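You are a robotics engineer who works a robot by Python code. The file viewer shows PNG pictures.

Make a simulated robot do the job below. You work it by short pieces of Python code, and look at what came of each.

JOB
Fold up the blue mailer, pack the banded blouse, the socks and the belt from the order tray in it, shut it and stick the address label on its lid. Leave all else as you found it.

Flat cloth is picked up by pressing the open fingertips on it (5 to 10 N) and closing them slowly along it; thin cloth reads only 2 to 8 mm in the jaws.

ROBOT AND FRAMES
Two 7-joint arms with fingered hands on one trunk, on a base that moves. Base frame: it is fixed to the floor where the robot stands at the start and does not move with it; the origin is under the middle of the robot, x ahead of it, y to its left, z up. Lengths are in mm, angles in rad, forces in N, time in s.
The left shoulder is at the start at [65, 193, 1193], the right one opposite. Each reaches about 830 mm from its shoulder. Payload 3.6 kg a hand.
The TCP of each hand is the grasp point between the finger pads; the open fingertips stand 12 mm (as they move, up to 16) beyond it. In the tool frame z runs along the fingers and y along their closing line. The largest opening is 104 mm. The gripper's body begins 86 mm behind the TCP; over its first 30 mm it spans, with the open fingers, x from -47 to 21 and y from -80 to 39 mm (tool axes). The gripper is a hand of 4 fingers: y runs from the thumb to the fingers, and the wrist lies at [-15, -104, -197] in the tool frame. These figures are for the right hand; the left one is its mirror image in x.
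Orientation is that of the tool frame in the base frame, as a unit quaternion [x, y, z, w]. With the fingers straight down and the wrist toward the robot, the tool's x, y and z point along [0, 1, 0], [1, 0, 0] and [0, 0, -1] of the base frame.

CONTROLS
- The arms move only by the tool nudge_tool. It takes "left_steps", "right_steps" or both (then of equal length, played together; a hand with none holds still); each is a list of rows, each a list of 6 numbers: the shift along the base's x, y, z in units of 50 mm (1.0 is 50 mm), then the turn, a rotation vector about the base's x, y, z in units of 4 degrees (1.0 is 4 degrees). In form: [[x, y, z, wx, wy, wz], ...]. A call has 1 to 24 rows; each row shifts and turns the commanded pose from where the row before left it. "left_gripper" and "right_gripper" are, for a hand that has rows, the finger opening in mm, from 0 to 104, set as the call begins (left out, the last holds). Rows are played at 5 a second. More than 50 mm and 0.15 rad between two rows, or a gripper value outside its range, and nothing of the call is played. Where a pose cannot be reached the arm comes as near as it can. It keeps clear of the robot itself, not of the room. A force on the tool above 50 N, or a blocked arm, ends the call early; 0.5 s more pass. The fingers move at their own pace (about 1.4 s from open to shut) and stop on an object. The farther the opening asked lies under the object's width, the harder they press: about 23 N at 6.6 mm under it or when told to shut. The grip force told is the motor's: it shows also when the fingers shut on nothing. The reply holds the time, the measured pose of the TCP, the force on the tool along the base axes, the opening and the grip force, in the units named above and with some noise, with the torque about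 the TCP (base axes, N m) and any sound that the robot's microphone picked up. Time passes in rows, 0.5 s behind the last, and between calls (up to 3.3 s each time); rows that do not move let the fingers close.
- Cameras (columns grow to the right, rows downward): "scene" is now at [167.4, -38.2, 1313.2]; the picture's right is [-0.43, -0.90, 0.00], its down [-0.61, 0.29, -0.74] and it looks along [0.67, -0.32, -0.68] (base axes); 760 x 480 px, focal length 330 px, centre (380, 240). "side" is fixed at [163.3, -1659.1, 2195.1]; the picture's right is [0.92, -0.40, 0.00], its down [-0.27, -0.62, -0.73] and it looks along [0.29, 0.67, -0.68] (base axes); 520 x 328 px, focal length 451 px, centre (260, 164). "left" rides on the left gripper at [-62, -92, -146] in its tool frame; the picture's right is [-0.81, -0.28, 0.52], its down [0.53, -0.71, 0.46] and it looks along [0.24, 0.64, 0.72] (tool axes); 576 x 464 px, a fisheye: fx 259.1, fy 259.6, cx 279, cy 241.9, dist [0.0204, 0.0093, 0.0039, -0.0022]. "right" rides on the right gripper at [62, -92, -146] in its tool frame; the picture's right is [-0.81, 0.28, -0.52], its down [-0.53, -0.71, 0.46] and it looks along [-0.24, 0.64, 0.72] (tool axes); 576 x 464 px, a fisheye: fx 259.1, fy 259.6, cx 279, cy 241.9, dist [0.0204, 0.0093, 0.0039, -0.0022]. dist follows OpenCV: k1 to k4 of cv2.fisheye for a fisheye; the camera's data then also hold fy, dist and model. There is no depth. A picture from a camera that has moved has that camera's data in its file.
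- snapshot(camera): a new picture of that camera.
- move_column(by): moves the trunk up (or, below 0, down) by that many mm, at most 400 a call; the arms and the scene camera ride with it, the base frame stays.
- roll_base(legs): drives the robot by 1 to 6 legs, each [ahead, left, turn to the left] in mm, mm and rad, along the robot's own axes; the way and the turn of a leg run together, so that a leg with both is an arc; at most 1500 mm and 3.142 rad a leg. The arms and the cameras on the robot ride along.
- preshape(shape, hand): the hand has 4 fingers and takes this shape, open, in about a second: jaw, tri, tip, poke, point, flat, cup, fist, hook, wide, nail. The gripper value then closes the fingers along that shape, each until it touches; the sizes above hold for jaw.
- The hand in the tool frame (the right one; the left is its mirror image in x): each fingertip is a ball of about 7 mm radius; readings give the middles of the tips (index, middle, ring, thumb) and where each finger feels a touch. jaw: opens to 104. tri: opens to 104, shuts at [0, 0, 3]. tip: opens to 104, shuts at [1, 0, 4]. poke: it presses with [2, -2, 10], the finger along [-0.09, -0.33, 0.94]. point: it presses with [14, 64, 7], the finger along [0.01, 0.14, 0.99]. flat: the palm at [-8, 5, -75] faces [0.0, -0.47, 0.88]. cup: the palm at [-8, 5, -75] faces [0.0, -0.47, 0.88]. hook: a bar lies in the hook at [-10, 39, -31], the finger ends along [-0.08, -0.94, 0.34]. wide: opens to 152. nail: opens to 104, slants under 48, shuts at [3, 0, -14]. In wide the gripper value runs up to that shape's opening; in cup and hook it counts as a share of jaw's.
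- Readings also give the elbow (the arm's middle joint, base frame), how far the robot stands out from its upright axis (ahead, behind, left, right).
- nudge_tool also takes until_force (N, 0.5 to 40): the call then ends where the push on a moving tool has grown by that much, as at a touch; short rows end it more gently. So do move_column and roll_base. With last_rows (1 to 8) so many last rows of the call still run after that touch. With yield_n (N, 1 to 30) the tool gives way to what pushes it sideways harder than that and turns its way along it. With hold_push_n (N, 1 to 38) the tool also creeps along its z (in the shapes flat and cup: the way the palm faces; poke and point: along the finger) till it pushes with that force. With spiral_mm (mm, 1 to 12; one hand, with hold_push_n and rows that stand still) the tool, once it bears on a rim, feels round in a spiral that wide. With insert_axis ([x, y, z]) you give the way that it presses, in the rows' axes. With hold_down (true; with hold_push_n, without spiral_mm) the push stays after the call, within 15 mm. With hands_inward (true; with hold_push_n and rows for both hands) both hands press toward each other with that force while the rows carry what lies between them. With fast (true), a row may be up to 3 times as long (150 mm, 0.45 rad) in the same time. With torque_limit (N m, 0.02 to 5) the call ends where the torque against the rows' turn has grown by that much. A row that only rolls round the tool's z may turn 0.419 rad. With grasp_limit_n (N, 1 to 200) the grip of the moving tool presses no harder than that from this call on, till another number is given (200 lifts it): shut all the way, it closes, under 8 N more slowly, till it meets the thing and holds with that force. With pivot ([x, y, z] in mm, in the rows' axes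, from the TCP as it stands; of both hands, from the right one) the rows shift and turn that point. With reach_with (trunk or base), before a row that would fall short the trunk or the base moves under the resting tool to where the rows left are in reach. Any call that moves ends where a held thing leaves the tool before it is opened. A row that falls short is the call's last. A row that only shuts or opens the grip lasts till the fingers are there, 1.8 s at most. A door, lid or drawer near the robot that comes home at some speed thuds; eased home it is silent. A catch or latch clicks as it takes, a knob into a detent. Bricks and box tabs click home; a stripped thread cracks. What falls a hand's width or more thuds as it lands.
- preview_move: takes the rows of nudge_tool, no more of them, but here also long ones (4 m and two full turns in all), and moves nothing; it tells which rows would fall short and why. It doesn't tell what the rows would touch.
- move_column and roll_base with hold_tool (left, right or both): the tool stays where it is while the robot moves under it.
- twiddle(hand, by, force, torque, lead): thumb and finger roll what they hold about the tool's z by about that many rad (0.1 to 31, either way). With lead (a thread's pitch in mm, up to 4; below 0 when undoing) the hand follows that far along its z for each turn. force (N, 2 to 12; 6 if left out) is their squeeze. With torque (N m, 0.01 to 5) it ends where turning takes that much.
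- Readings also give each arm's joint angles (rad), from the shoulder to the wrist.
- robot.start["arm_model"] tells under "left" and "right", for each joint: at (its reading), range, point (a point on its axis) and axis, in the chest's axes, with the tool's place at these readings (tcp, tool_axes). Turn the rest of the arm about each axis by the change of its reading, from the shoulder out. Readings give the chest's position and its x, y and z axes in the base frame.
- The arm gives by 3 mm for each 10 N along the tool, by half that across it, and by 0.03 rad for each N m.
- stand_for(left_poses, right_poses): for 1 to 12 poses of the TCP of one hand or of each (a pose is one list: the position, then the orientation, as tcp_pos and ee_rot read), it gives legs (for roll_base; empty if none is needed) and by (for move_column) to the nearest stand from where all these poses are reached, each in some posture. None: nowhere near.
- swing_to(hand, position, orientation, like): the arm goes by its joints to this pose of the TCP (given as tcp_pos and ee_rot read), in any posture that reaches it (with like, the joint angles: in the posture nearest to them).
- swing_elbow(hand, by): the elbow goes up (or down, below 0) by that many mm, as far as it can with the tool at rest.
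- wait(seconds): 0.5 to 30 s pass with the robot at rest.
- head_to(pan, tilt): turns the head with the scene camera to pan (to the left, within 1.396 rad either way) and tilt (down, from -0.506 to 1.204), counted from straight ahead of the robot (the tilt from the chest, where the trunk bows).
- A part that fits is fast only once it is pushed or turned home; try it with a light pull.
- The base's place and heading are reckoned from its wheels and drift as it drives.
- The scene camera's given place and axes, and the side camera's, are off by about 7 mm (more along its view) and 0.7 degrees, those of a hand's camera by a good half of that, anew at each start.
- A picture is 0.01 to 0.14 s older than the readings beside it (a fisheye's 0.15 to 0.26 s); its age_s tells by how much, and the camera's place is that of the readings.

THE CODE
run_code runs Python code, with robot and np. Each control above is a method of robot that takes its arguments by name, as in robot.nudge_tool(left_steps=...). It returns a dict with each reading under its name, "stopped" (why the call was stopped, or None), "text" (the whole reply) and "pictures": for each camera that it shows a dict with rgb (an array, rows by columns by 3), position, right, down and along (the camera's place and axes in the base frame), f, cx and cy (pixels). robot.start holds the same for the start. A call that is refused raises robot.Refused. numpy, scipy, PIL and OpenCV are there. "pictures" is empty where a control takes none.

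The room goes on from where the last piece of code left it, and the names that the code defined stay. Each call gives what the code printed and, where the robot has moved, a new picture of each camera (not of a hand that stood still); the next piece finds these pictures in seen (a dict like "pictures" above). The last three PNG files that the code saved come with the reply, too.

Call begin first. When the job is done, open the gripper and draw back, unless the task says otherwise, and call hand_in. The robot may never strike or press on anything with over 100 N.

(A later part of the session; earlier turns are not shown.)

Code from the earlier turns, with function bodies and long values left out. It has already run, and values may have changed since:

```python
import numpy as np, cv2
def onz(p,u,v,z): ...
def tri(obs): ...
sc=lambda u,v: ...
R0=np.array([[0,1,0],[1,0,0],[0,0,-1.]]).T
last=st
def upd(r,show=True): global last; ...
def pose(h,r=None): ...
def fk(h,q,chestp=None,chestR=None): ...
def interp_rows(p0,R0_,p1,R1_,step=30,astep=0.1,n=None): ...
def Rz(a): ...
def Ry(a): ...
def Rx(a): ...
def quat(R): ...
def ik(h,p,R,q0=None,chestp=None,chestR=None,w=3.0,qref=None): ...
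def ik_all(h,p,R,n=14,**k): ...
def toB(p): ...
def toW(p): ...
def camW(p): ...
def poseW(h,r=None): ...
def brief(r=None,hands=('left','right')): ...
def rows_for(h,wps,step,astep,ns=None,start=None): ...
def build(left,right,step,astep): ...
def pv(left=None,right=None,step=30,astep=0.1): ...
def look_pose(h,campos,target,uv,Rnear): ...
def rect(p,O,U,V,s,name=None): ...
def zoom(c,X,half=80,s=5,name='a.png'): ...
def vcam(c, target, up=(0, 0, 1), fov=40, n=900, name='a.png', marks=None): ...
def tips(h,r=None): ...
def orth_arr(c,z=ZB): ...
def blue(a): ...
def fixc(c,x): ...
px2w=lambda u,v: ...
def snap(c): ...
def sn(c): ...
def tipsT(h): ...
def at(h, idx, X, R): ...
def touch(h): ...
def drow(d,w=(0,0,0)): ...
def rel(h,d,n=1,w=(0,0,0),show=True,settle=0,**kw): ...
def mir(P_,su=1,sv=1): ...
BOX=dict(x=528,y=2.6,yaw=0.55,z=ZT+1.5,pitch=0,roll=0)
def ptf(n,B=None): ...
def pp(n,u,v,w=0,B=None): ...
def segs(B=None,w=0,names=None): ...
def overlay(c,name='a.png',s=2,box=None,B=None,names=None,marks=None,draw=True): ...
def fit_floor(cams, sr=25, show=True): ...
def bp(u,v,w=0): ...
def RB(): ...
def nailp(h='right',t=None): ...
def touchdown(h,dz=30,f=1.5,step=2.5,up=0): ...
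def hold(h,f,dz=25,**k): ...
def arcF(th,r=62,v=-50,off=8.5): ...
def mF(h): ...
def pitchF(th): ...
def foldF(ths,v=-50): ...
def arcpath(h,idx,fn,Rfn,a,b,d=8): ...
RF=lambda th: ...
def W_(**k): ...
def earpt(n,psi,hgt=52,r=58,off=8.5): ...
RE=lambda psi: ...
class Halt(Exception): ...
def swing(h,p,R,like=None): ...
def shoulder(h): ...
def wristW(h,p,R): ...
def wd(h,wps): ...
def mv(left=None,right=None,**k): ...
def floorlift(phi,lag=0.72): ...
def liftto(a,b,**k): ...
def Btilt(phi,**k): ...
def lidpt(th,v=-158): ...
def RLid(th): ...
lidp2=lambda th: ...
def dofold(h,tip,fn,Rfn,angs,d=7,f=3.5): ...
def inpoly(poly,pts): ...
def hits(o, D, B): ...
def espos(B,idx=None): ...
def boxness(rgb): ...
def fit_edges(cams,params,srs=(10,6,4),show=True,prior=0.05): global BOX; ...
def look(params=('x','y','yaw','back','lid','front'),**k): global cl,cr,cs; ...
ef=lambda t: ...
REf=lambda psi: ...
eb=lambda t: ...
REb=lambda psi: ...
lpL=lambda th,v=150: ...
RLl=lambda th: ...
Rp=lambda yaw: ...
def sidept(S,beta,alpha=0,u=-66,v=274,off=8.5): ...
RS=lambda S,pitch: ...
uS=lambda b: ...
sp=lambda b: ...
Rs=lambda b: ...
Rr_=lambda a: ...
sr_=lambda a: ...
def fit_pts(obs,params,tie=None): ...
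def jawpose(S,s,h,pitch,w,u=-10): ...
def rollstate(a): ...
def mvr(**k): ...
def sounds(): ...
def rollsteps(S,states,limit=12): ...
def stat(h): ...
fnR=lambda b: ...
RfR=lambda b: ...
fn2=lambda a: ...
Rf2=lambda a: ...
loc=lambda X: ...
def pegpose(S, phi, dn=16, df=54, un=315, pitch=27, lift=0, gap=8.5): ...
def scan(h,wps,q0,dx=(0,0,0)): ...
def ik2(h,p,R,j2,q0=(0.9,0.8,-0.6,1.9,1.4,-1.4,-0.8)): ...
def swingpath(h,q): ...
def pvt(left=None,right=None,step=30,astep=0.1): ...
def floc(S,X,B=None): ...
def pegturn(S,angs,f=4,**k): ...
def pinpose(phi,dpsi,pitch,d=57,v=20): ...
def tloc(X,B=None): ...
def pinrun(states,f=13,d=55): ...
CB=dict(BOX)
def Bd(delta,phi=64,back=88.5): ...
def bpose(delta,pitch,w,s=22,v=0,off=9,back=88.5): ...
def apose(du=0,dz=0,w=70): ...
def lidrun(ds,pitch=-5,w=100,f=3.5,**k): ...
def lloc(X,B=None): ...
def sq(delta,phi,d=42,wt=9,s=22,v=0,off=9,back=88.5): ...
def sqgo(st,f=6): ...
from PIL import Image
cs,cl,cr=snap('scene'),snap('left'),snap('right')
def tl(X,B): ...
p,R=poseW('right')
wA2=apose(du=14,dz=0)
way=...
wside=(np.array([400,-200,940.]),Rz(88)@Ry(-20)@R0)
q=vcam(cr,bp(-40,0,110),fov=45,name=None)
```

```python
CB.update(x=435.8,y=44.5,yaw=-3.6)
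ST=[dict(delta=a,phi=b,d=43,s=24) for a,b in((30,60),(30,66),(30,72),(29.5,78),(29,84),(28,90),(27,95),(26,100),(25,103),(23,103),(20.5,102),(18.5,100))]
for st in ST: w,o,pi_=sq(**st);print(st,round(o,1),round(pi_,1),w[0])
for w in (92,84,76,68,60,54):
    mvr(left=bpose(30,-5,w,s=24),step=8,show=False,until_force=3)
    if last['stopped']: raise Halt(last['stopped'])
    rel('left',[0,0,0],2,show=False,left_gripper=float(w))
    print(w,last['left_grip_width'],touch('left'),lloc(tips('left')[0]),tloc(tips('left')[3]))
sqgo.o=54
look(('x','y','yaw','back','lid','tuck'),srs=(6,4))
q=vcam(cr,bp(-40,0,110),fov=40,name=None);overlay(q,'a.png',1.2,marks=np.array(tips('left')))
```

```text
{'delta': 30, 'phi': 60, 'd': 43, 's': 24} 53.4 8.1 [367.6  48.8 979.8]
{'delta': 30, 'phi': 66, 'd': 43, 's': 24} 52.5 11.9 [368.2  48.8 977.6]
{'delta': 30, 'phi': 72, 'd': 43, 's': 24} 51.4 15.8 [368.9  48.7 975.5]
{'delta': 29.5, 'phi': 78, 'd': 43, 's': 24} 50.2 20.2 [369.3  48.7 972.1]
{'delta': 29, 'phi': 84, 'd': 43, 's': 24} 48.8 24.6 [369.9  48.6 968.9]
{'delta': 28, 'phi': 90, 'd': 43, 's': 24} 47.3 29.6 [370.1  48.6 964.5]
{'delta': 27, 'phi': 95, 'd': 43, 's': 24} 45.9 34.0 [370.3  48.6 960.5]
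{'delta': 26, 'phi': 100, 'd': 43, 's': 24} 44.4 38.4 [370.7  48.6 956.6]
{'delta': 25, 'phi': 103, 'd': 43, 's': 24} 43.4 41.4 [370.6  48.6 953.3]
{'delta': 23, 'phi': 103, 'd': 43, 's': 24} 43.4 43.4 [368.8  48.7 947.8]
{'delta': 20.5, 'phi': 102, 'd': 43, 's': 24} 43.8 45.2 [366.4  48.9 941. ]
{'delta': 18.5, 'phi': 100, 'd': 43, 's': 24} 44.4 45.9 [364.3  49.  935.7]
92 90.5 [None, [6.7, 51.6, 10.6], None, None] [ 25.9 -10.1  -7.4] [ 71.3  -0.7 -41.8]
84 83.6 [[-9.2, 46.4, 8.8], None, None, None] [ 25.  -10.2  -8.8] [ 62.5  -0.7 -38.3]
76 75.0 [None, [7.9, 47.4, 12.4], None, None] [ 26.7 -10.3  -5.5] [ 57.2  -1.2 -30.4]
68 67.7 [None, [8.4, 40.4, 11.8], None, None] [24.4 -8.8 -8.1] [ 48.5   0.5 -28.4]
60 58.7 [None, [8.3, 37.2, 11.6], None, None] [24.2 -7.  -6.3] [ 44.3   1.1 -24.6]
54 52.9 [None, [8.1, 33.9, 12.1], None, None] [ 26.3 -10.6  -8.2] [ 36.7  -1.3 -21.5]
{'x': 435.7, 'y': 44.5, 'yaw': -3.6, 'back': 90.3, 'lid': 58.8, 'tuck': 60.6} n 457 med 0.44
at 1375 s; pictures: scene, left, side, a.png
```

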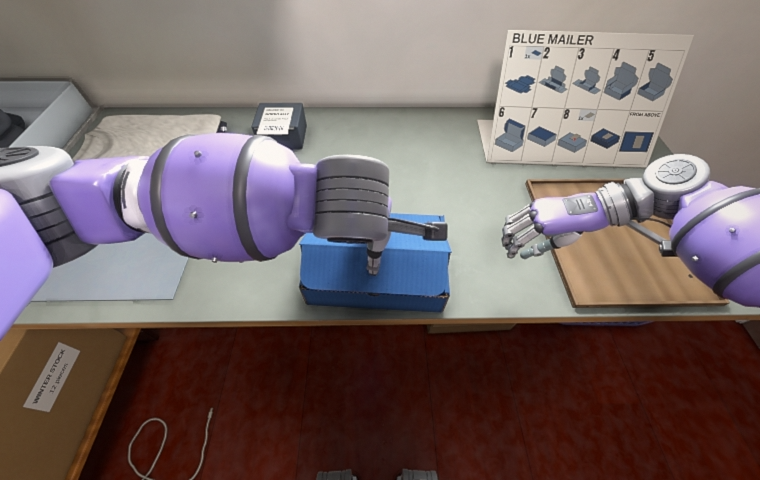

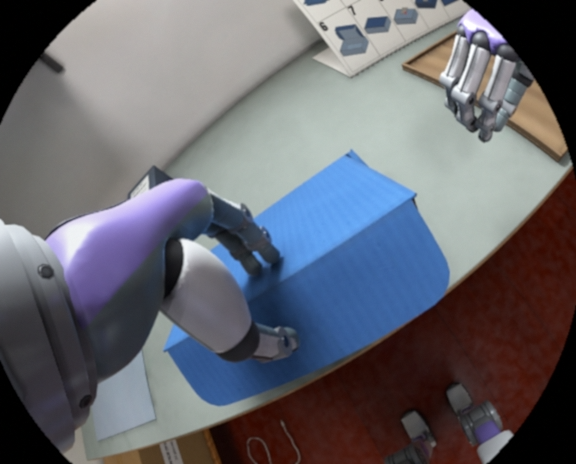

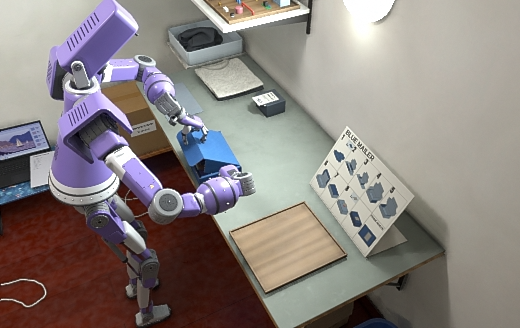

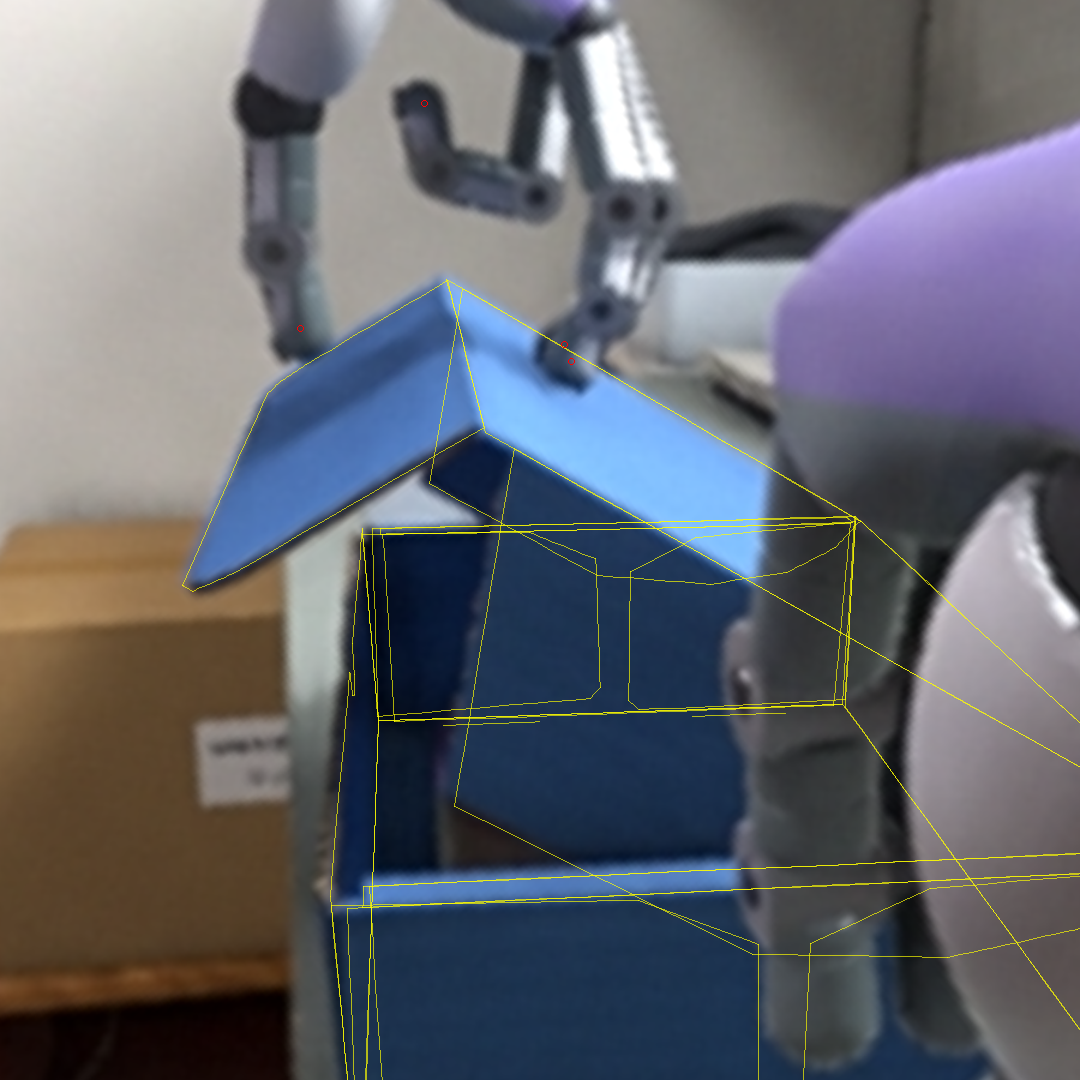

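```python
for st in ST[:2]: sqgo(st,f=3)
BOX['tuck']=66
look(('x','y','yaw','back','lid','tuck'),srs=(6,4))
print([lloc(t) for t in tips('left')[:2]],tloc(tips('left')[3]))
q=vcam(cr,bp(-40,0,110),fov=40,name=None);overlay(q,'a.png',1.2,marks=np.array(tips('left')))
```

```text
{'delta': 30, 'phi': 60, 'd': 43, 's': 24} w 54.2 gf 0.0 [-0.5  0.1  0.6] [None, None, None, [-0.4, -31.7, 10.1]] []
{'delta': 30, 'phi': 66, 'd': 43, 's': 24} w 53.5 gf 0.1 [-0.4  0.2  0.6] [None, None, None, [0.4, -32.2, 9.0]] []
{'x': 435.8, 'y': 45.3, 'yaw': -3.6, 'back': 90.1, 'lid': 59.3, 'tuck': 64.2} n 539 med 0.48
[array([26.7, -9.6, -9. ]), array([26. ,  8.7, -9.2])] [43.4  0.5 -7.7]
at 1378 s; pictures: scene, left, side, a.png
```

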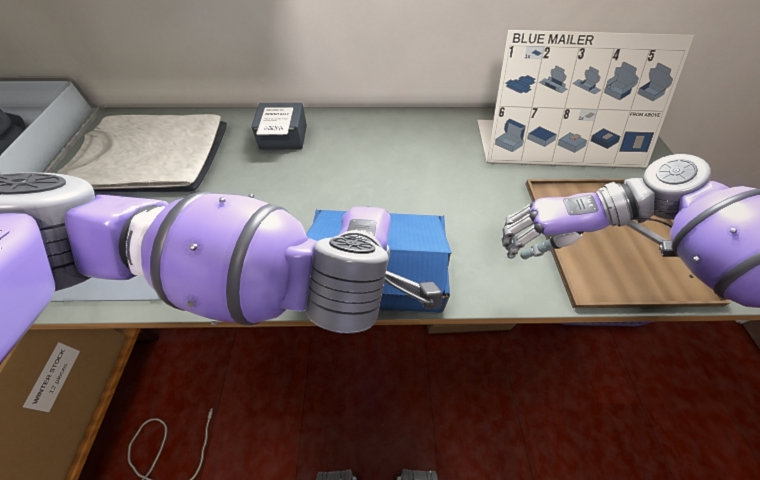

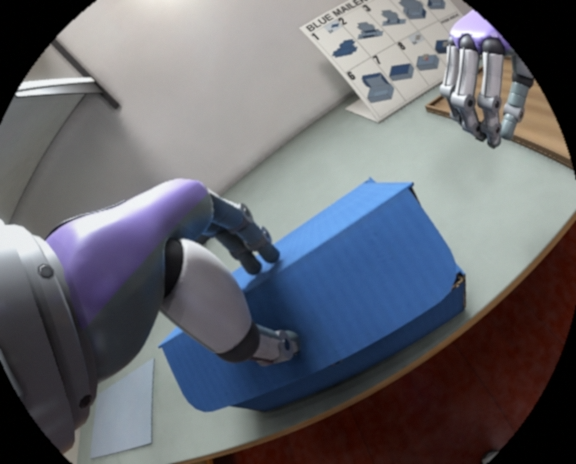

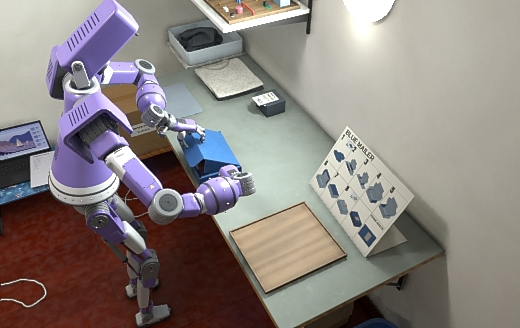

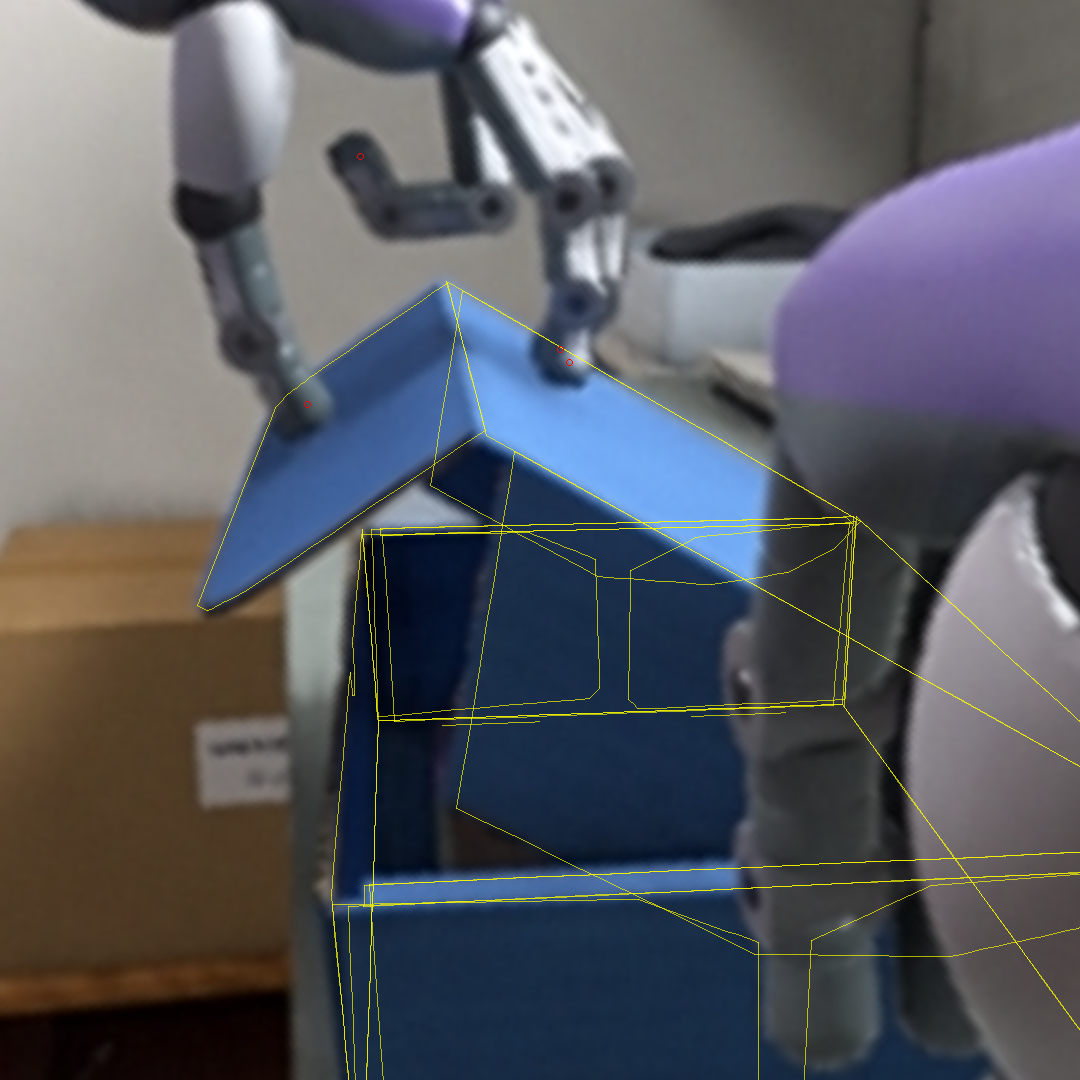

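```python
def apose2(du,dz=0,dy=0):
    p,R=apose(du,dz);return (p,Rz(dy)@R)
wA2=apose2(12,0,-3)
way=[(np.array([480,-190,950.]),Rz(86)@Ry(-10)@R0),(np.array([560,-130,950.]),wA2[1]),(wA2[0]+[5,0,60],wA2[1]),wA2]
pvt(right=way,step=25,astep=0.12)
mv(right=way[:-1],step=25,astep=0.12,until_force=3,rg=70,settle=1,show=False);print(last['stopped'])
mv(right=wA2,step=10,until_force=1.5,settle=2,show=False);print(last['stopped'],touch('right'),[loc(t) for t in tips('right')])
for du in np.arange(10,-6,-2):
    if touch('right') and any(touch('right')): break
    mv(right=apose2(du,0,-3),step=2,settle=1,show=False);print(du,touch('right'),mF('right'))
print([loc(t) for t in tips('right')],touch('left'))
```

```text
None
None None [array([121.7,  42.7,  53.8]), array([137.5,  41.5,  59.5]), array([150.7,  40.7,  67.2]), array([121.4, -42.7,  56.5])]
10 None [ 0.   0.3 -0.2]
8 None [-0.3 -0.1  0.4]
6 None [-0.3  0.4  0.5]
4 None [ 0.4 -0.9  0.2]
2 None [ 0.3 -0.1 -0.1]
0 None [ 0.1  0.6 -0.4]
-2 [[14.8, 44.9, -25.2], None, None, None] [ 0.2 -0.3  0.5]
[array([108.5,  43.6,  51.9]), array([124.3,  42.5,  57.5]), array([137.6,  41.8,  65.2]), array([108.7, -41.8,  54.7])] [None, None, None, [0.5, -31.9, 10.0]]
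at 1401 s; pictures: scene, right, side
```

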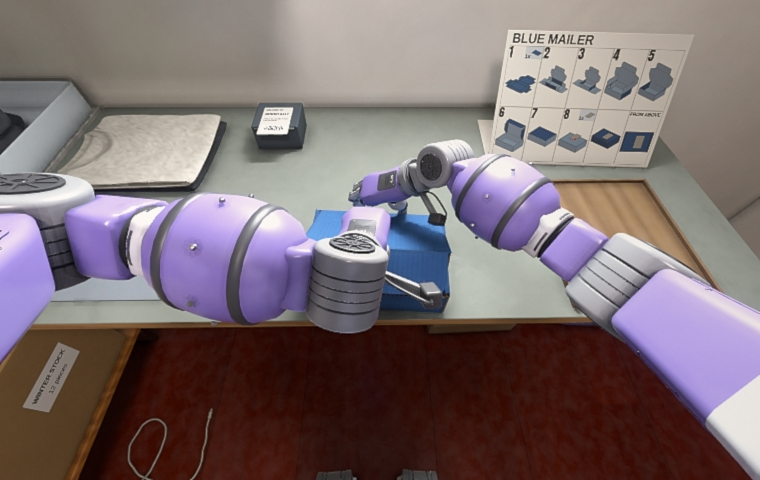

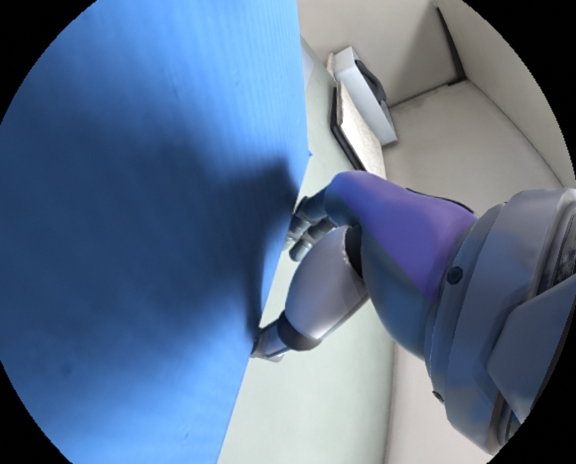

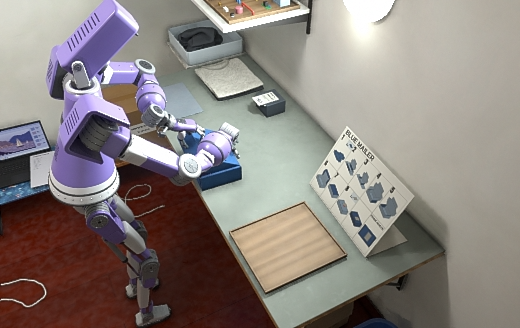

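```python
CB.update(x=435.8,y=45,yaw=-3.6)
for st in ST: st['back']=90
for st in ST[2:6]:
    sqgo(st,f=4);print('   R',mF('right'),touch('right'))
BOX.update(tuck=90,lid=180-28-90,back=90)
look(('x','y','yaw','lid','tuck'),srs=(8,4))
print([lloc(t) for t in tips('left')[:2]],tloc(tips('left')[3]),loc(pp('tuck',408,0)),last['left_joint angles'])
overlay(cl,'a.png',2);overlay(cs,'b.png',4,(270,130,490,350))
```

```text
{'delta': 30, 'phi': 72, 'd': 43, 's': 24, 'back': 90} w 53.8 gf 0.0 [-0.7 -0.   0.9] [None, None, None, [0.4, -32.9, 8.4]] []
   R [ 1.  -0.  -0.3] [[15.2, 46.3, -24.8], None, None, None]
{'delta': 30, 'phi': 78, 'd': 43, 's': 24, 'back': 90} w 51.4 gf 0.1 [-0.2 -0.1  0.7] [None, None, None, [0.5, -31.9, 10.9]] []
   R [ 1.  -0.2  0.4] [[15.2, 46.0, -25.8], None, None, None]
{'delta': 29, 'phi': 84, 'd': 43, 's': 24, 'back': 90} w 49.7 gf 0.0 [-1.4  0.2  1.3] [None, None, None, [1.4, -30.7, 8.7]] []
   R [ 1.2 -0.4  0.8] [[14.7, 46.4, -25.1], None, None, None]
{'delta': 28, 'phi': 90, 'd': 43, 's': 24, 'back': 90} w 50.1 gf 0.1 [-2.1 -0.3  1.3] [None, None, None, [0.0, -30.2, 7.9]] []
   R [ 1.2 -0.3  0.3] [[14.7, 46.0, -25.2], None, None, None]
{'x': 435.9, 'y': 44.6, 'yaw': -3.6, 'lid': 62.8, 'tuck': 85.2} n 452 med 0.65
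[array([ 24.9,  -7.8, -12.5]), array([ 24.7,   9.9, -11.4])] [41.7  0.9 -8.4] [-102.4   -0.    98.5] [1.176, 0.463, -1.943, 2.211, -0.326, -1.749, 1.813]
at 1409 s; pictures: scene, left, side, a.png, b.png
```

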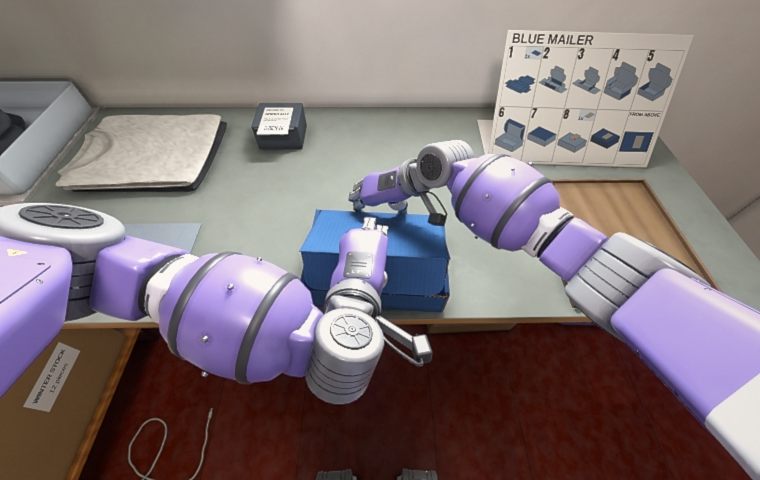

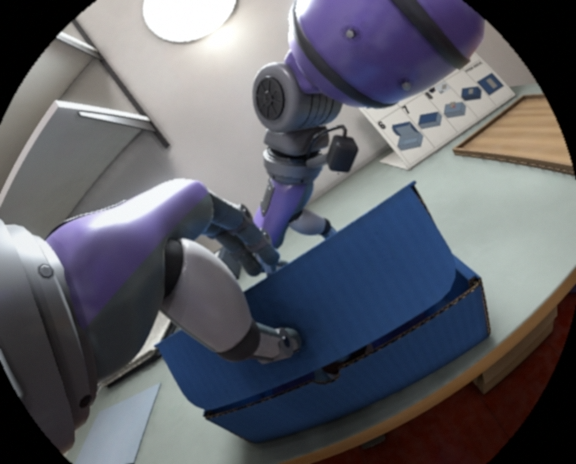

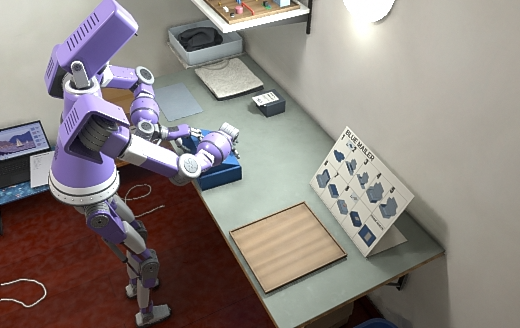

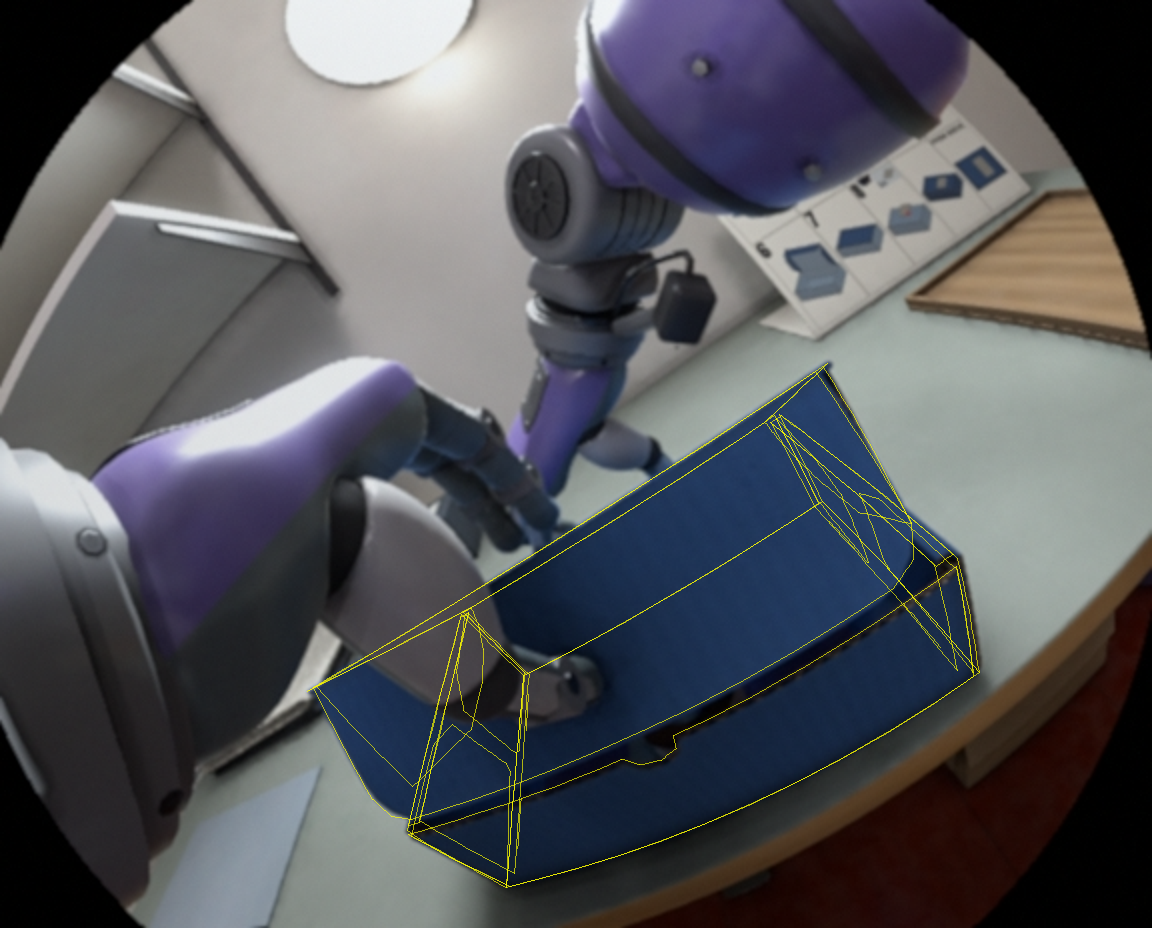

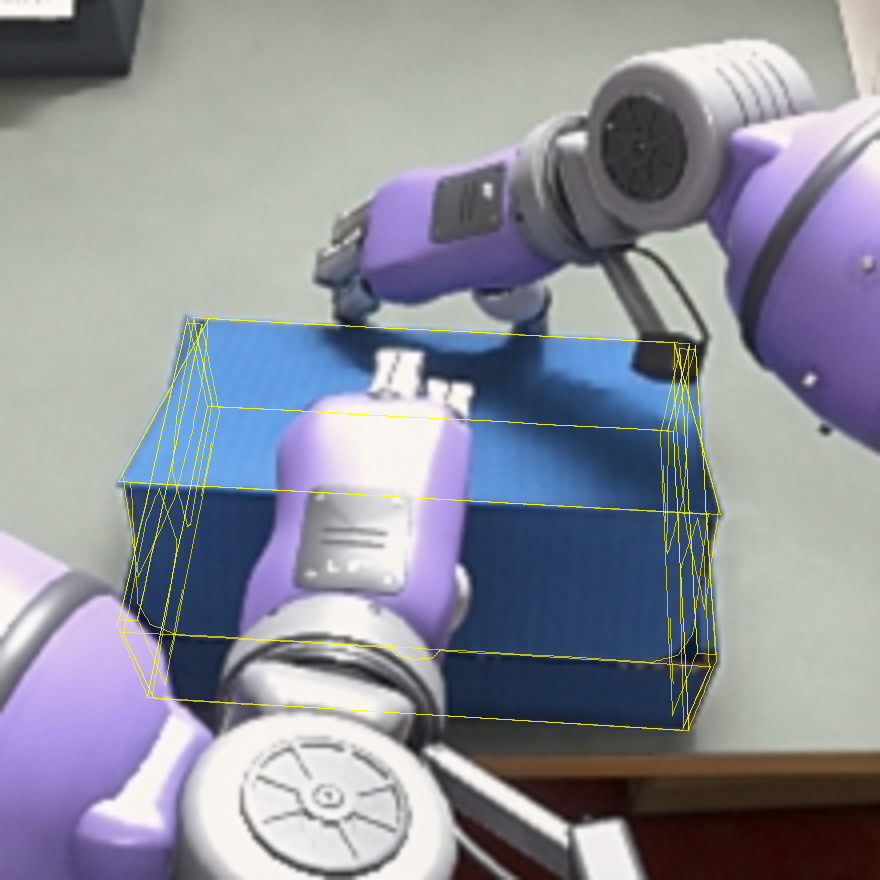

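```python
for st in ST: st['wt']=8
pv(left=[sq(**st)[0] for st in ST[6:]],step=8)
for st in ST[6:8]:
    sqgo(st,f=4);print('   R',mF('right'),touch('right'))
BOX.update(tuck=98,lid=180-26-90,back=90)
look(('x','y','yaw','lid','tuck'),srs=(8,4))
print([lloc(t) for t in tips('left')[:2]],tloc(tips('left')[3]),loc(pp('tuck',408,0)),last['left_joint angles'])
overlay(cl,'a.png',2);overlay(cs,'b.png',4,(270,130,490,350))
```

```text
every row is in reach
{'delta': 27, 'phi': 95, 'd': 43, 's': 24, 'back': 90, 'wt': 8} w 46.2 gf 0.1 [-1.8 -0.8  1. ] [None, None, None, [0.1, -29.0, 9.0]] []
   R [1.7 0.3 0.9] [[15.0, 45.5, -25.5], None, None, None]
{'delta': 26, 'phi': 100, 'd': 43, 's': 24, 'back': 90, 'wt': 8} w 45.1 gf 0.1 [-3.3  0.3  1.3] [None, None, None, [0.2, -27.2, 7.9]] []
   R [ 2.1 -0.5  0.9] [[14.8, 45.7, -24.4], None, None, [9.6, -47.2, -22.3]]
{'x': 436.8, 'y': 44.7, 'yaw': -3.5, 'lid': 64.6, 'tuck': 95.6} n 474 med 0.68
[array([ 23.4,  -8.9, -11.1]), array([ 21.9,   8.1, -11.5])] [43.4  1.2 -8.7] [-91.5   0.   87.2] [1.115, 0.421, -2.028, 2.121, -0.564, -1.806, 1.857]
at 1413 s; pictures: scene, left, side, a.png, b.png
```

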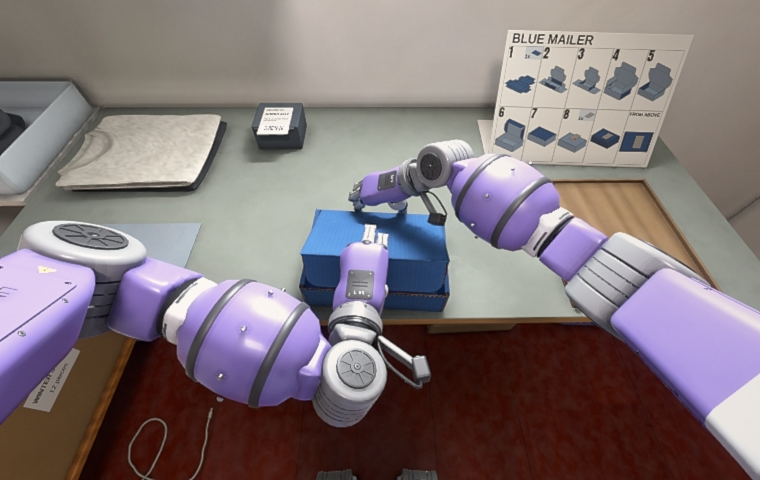

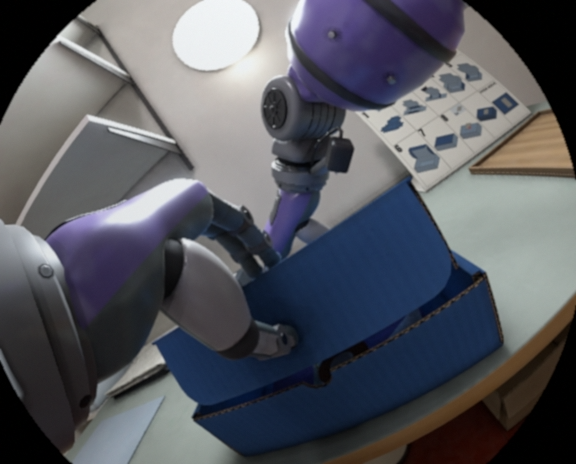

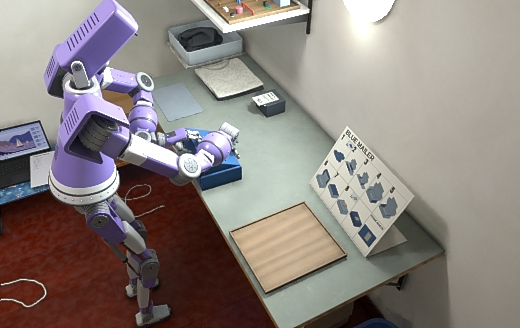

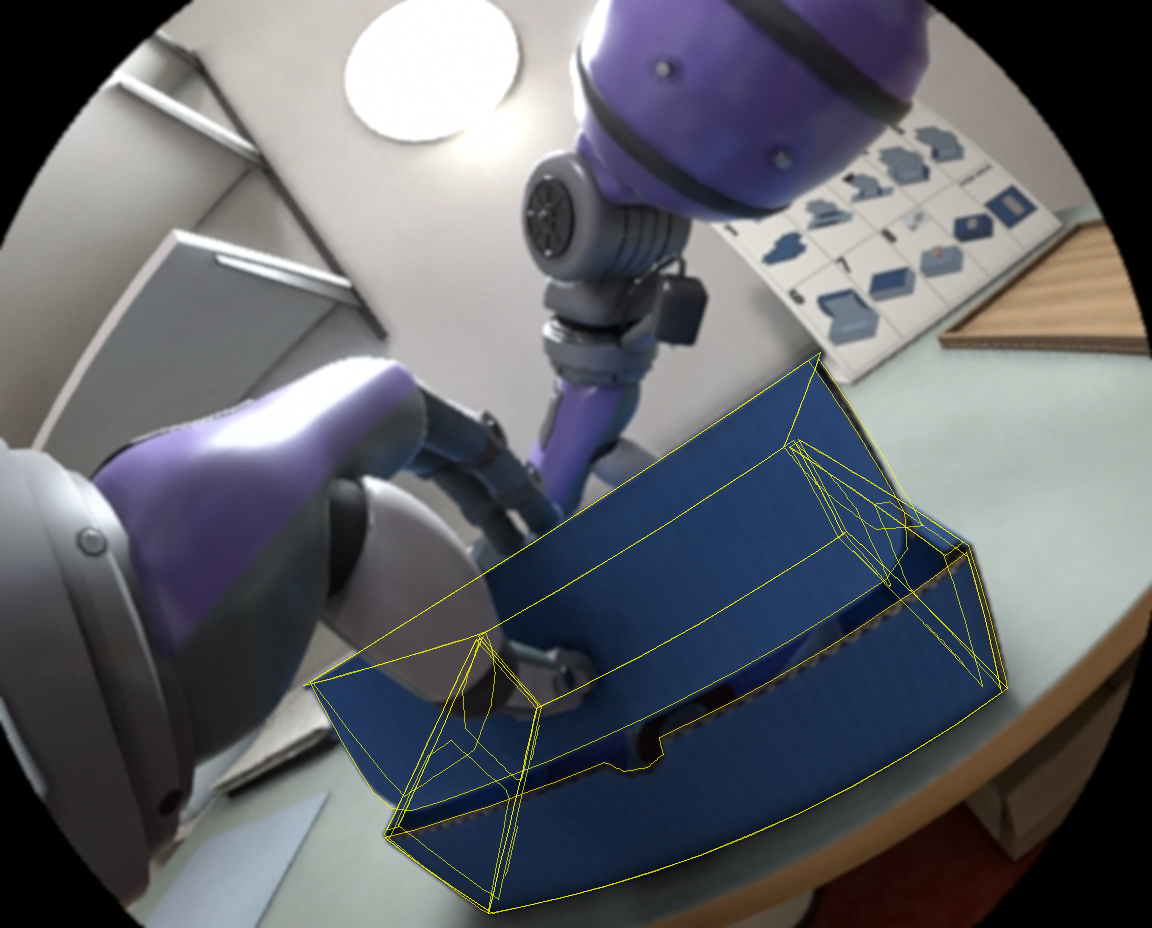

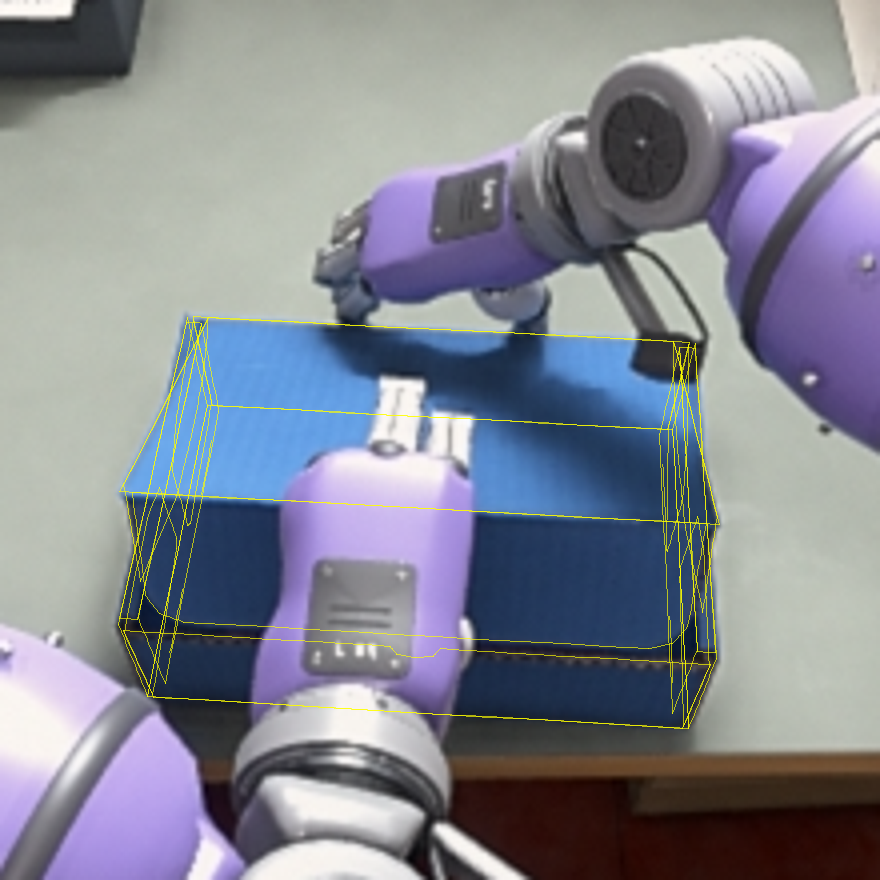

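```python
CB.update(x=436.8)
b=dict(d=43,s=24,back=90,wt=8)
sqgo(dict(b,delta=25.5,phi=105),f=4);print('   R',mF('right'),touch('right'))
BOX.update(tuck=101,lid=180-25-90,back=90)
look(('x','y','yaw','lid','tuck'),srs=(6,4))
tipu=loc(pp('tuck',408,0));print(tipu)
if tipu[0]>-88.5:
    sqgo(dict(b,delta=23,phi=105),f=3);sqgo(dict(b,delta=21.5,phi=105),f=3)
    BOX.update(tuck=101,lid=180-21.5-90,back=90)
    look(('x','y','yaw','lid','tuck'),srs=(6,4))
print([lloc(t) for t in tips('left')[:2]],tloc(tips('left')[3]),loc(pp('tuck',408,0)),last['left_joint angles'])
overlay(cl,'a.png',2,draw=False);overlay(cs,'b.png',4,(270,130,490,350),draw=False)
```

```text
{'d': 43, 's': 24, 'back': 90, 'wt': 8, 'delta': 26, 'phi': 105} w 43.6 gf 0.1 [-2.9 -0.6  1.3] [None, None, None, [0.0, -26.8, 7.7]] []
   R [2.1 0.2 1.1] [[14.6, 45.5, -25.5], None, None, [8.7, -47.8, -24.0]]
{'x': 436.8, 'y': 45.2, 'yaw': -3.5, 'lid': 65.8, 'tuck': 102.9} n 464 med 0.69
[-83.2  -0.   81.2]
{'d': 43, 's': 24, 'back': 90, 'wt': 8, 'delta': 23, 'phi': 105} w 42.2 gf 0.0 [-3.2 -0.5  1. ] [None, None, None, [-0.3, -25.4, 8.1]] []
{'d': 43, 's': 24, 'back': 90, 'wt': 8, 'delta': 22, 'phi': 105} w 42.6 gf 0.1 [-2.2  0.7  1.4] [None, None, None, [-0.7, -25.3, 7.8]] []
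{'x': 437.1, 'y': 45.1, 'yaw': -3.5, 'lid': 67.3, 'tuck': -95.7} n 405 med 0.56
[array([23.4, -8.9, -5.1]), array([23.2,  8. , -5.1])] [-47.3  -1.2  -7.3] [-38.6   0.  205.5] [1.002, 0.422, -2.03, 2.005, -0.798, -1.787, 1.869]
at 1418 s; pictures: scene, left, side, a.png, b.png
```

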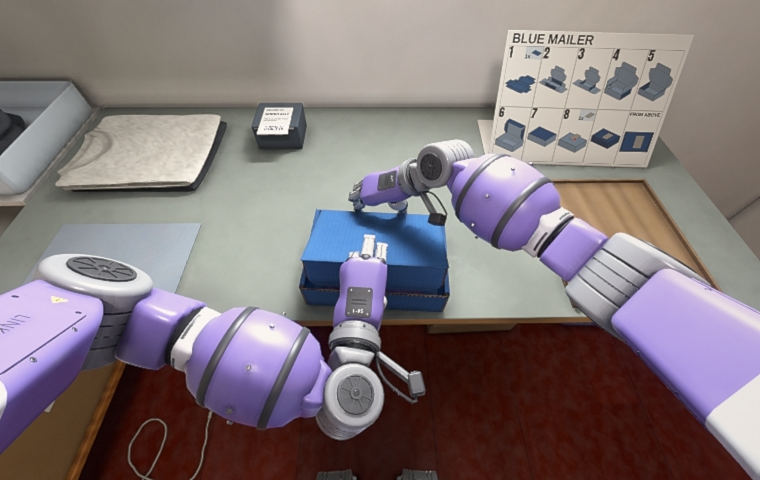

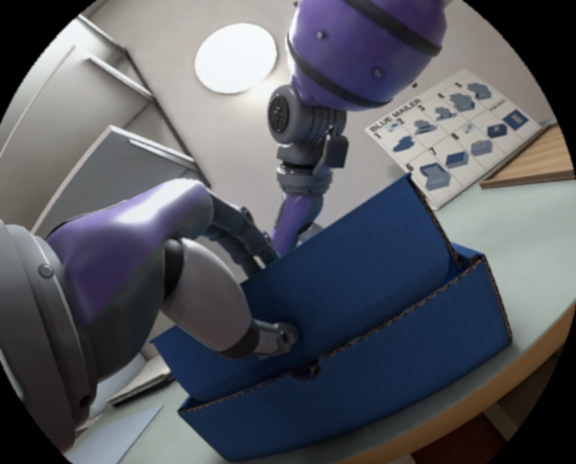

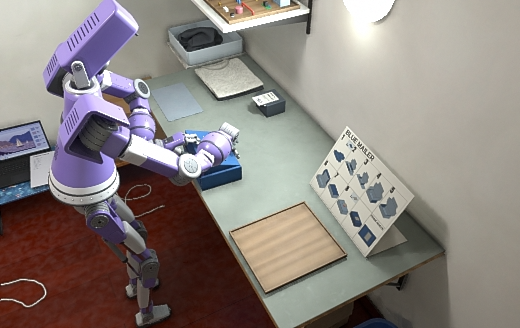

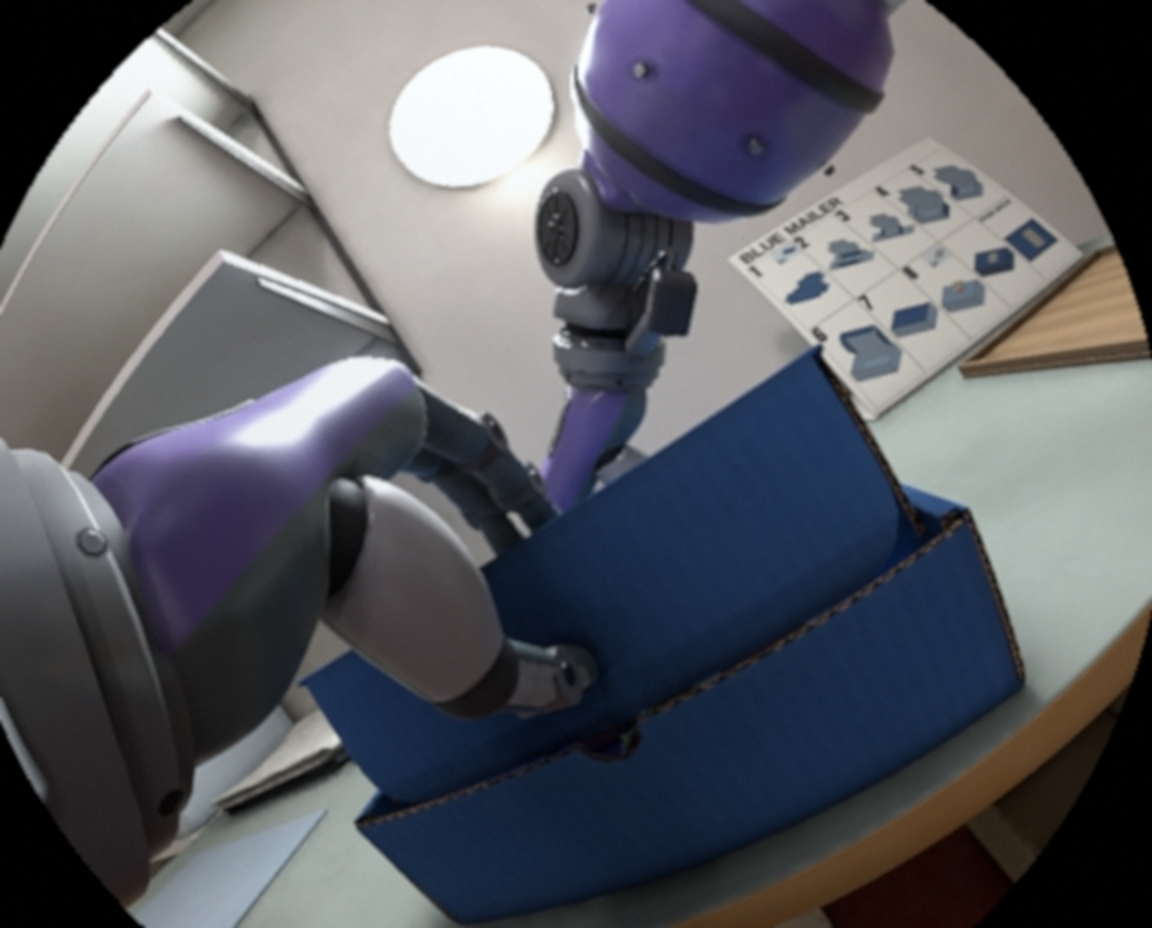

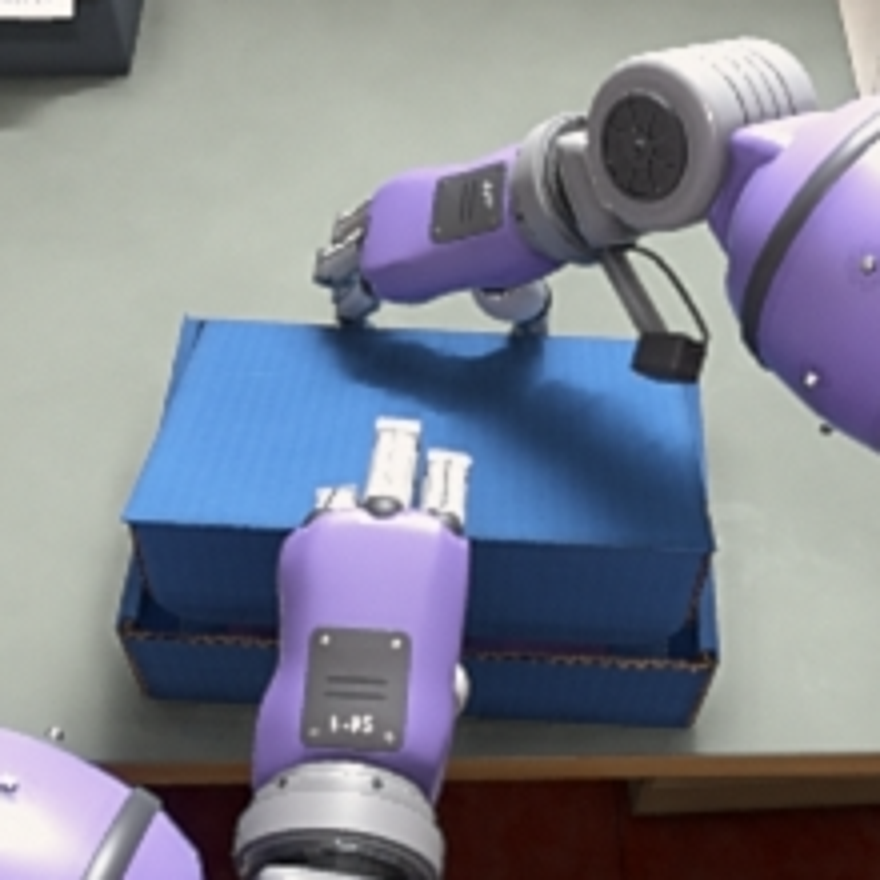

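```python
BOX['tuck']=100
sqgo(dict(b,delta=19.5,phi=103),f=3);sqgo(dict(b,delta=18,phi=101),f=3)
print(loc(tips('left')[3]))
o=sqgo.o;print(o)
for d,pit in((17,42),(16,37),(15,31),(13,24)):
    mvr(left=bpose(d,pit,o,s=24,back=90,off=8),step=6,astep=0.06,show=False,settle=2,until_force=5)
    print(d,pit,last['stopped'],mF('left'),touch('left'),mF('right'),sounds())
    if last['stopped']: break
BOX.update(tuck=95,lid=180-13-90)
look(('x','y','yaw','lid'),srs=(6,4))
overlay(cl,'a.png',2,draw=False);overlay(cs,'b.png',4,(270,130,490,350),draw=False)
```

```text
{'d': 43, 's': 24, 'back': 90, 'wt': 8, 'delta': 20, 'phi': 103} w 42.9 gf 0.1 [-2.3 -0.   1. ] [None, None, None, [0.5, -26.2, 7.9]] []
{'d': 43, 's': 24, 'back': 90, 'wt': 8, 'delta': 18, 'phi': 101} w 42.7 gf 0.0 [-2.5 -0.4  1.2] [None, None, None, [1.2, -24.8, 8.5]] []
[-91.4   0.   89.8]
42.194331930255714
17 42 None [-0.2  0.6  1.7] [[-8.8, 23.5, 7.7], [9.2, 22.6, 6.8], None, None] [ 1.2 -0.6  0.5] []
16 37 None [0.8 0.9 1.8] [[-9.4, 23.2, 7.8], [8.3, 23.5, 8.9], None, None] [ 0.6 -0.2  0.2] []
15 31 None [ 0.1 -0.2  1.4] [None, [6.4, 25.9, 10.5], None, None] [ 0.8 -0.   0.7] []
13 24 None [0.1 0.5 1.4] [None, [7.9, 27.4, 12.1], None, None] [0.7 0.4 0.3] []
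{'x': 436.1, 'y': 45.2, 'yaw': -3.3, 'lid': 75.9} n 529 med 0.46
at 1427 s; pictures: scene, left, side, a.png, b.png
```

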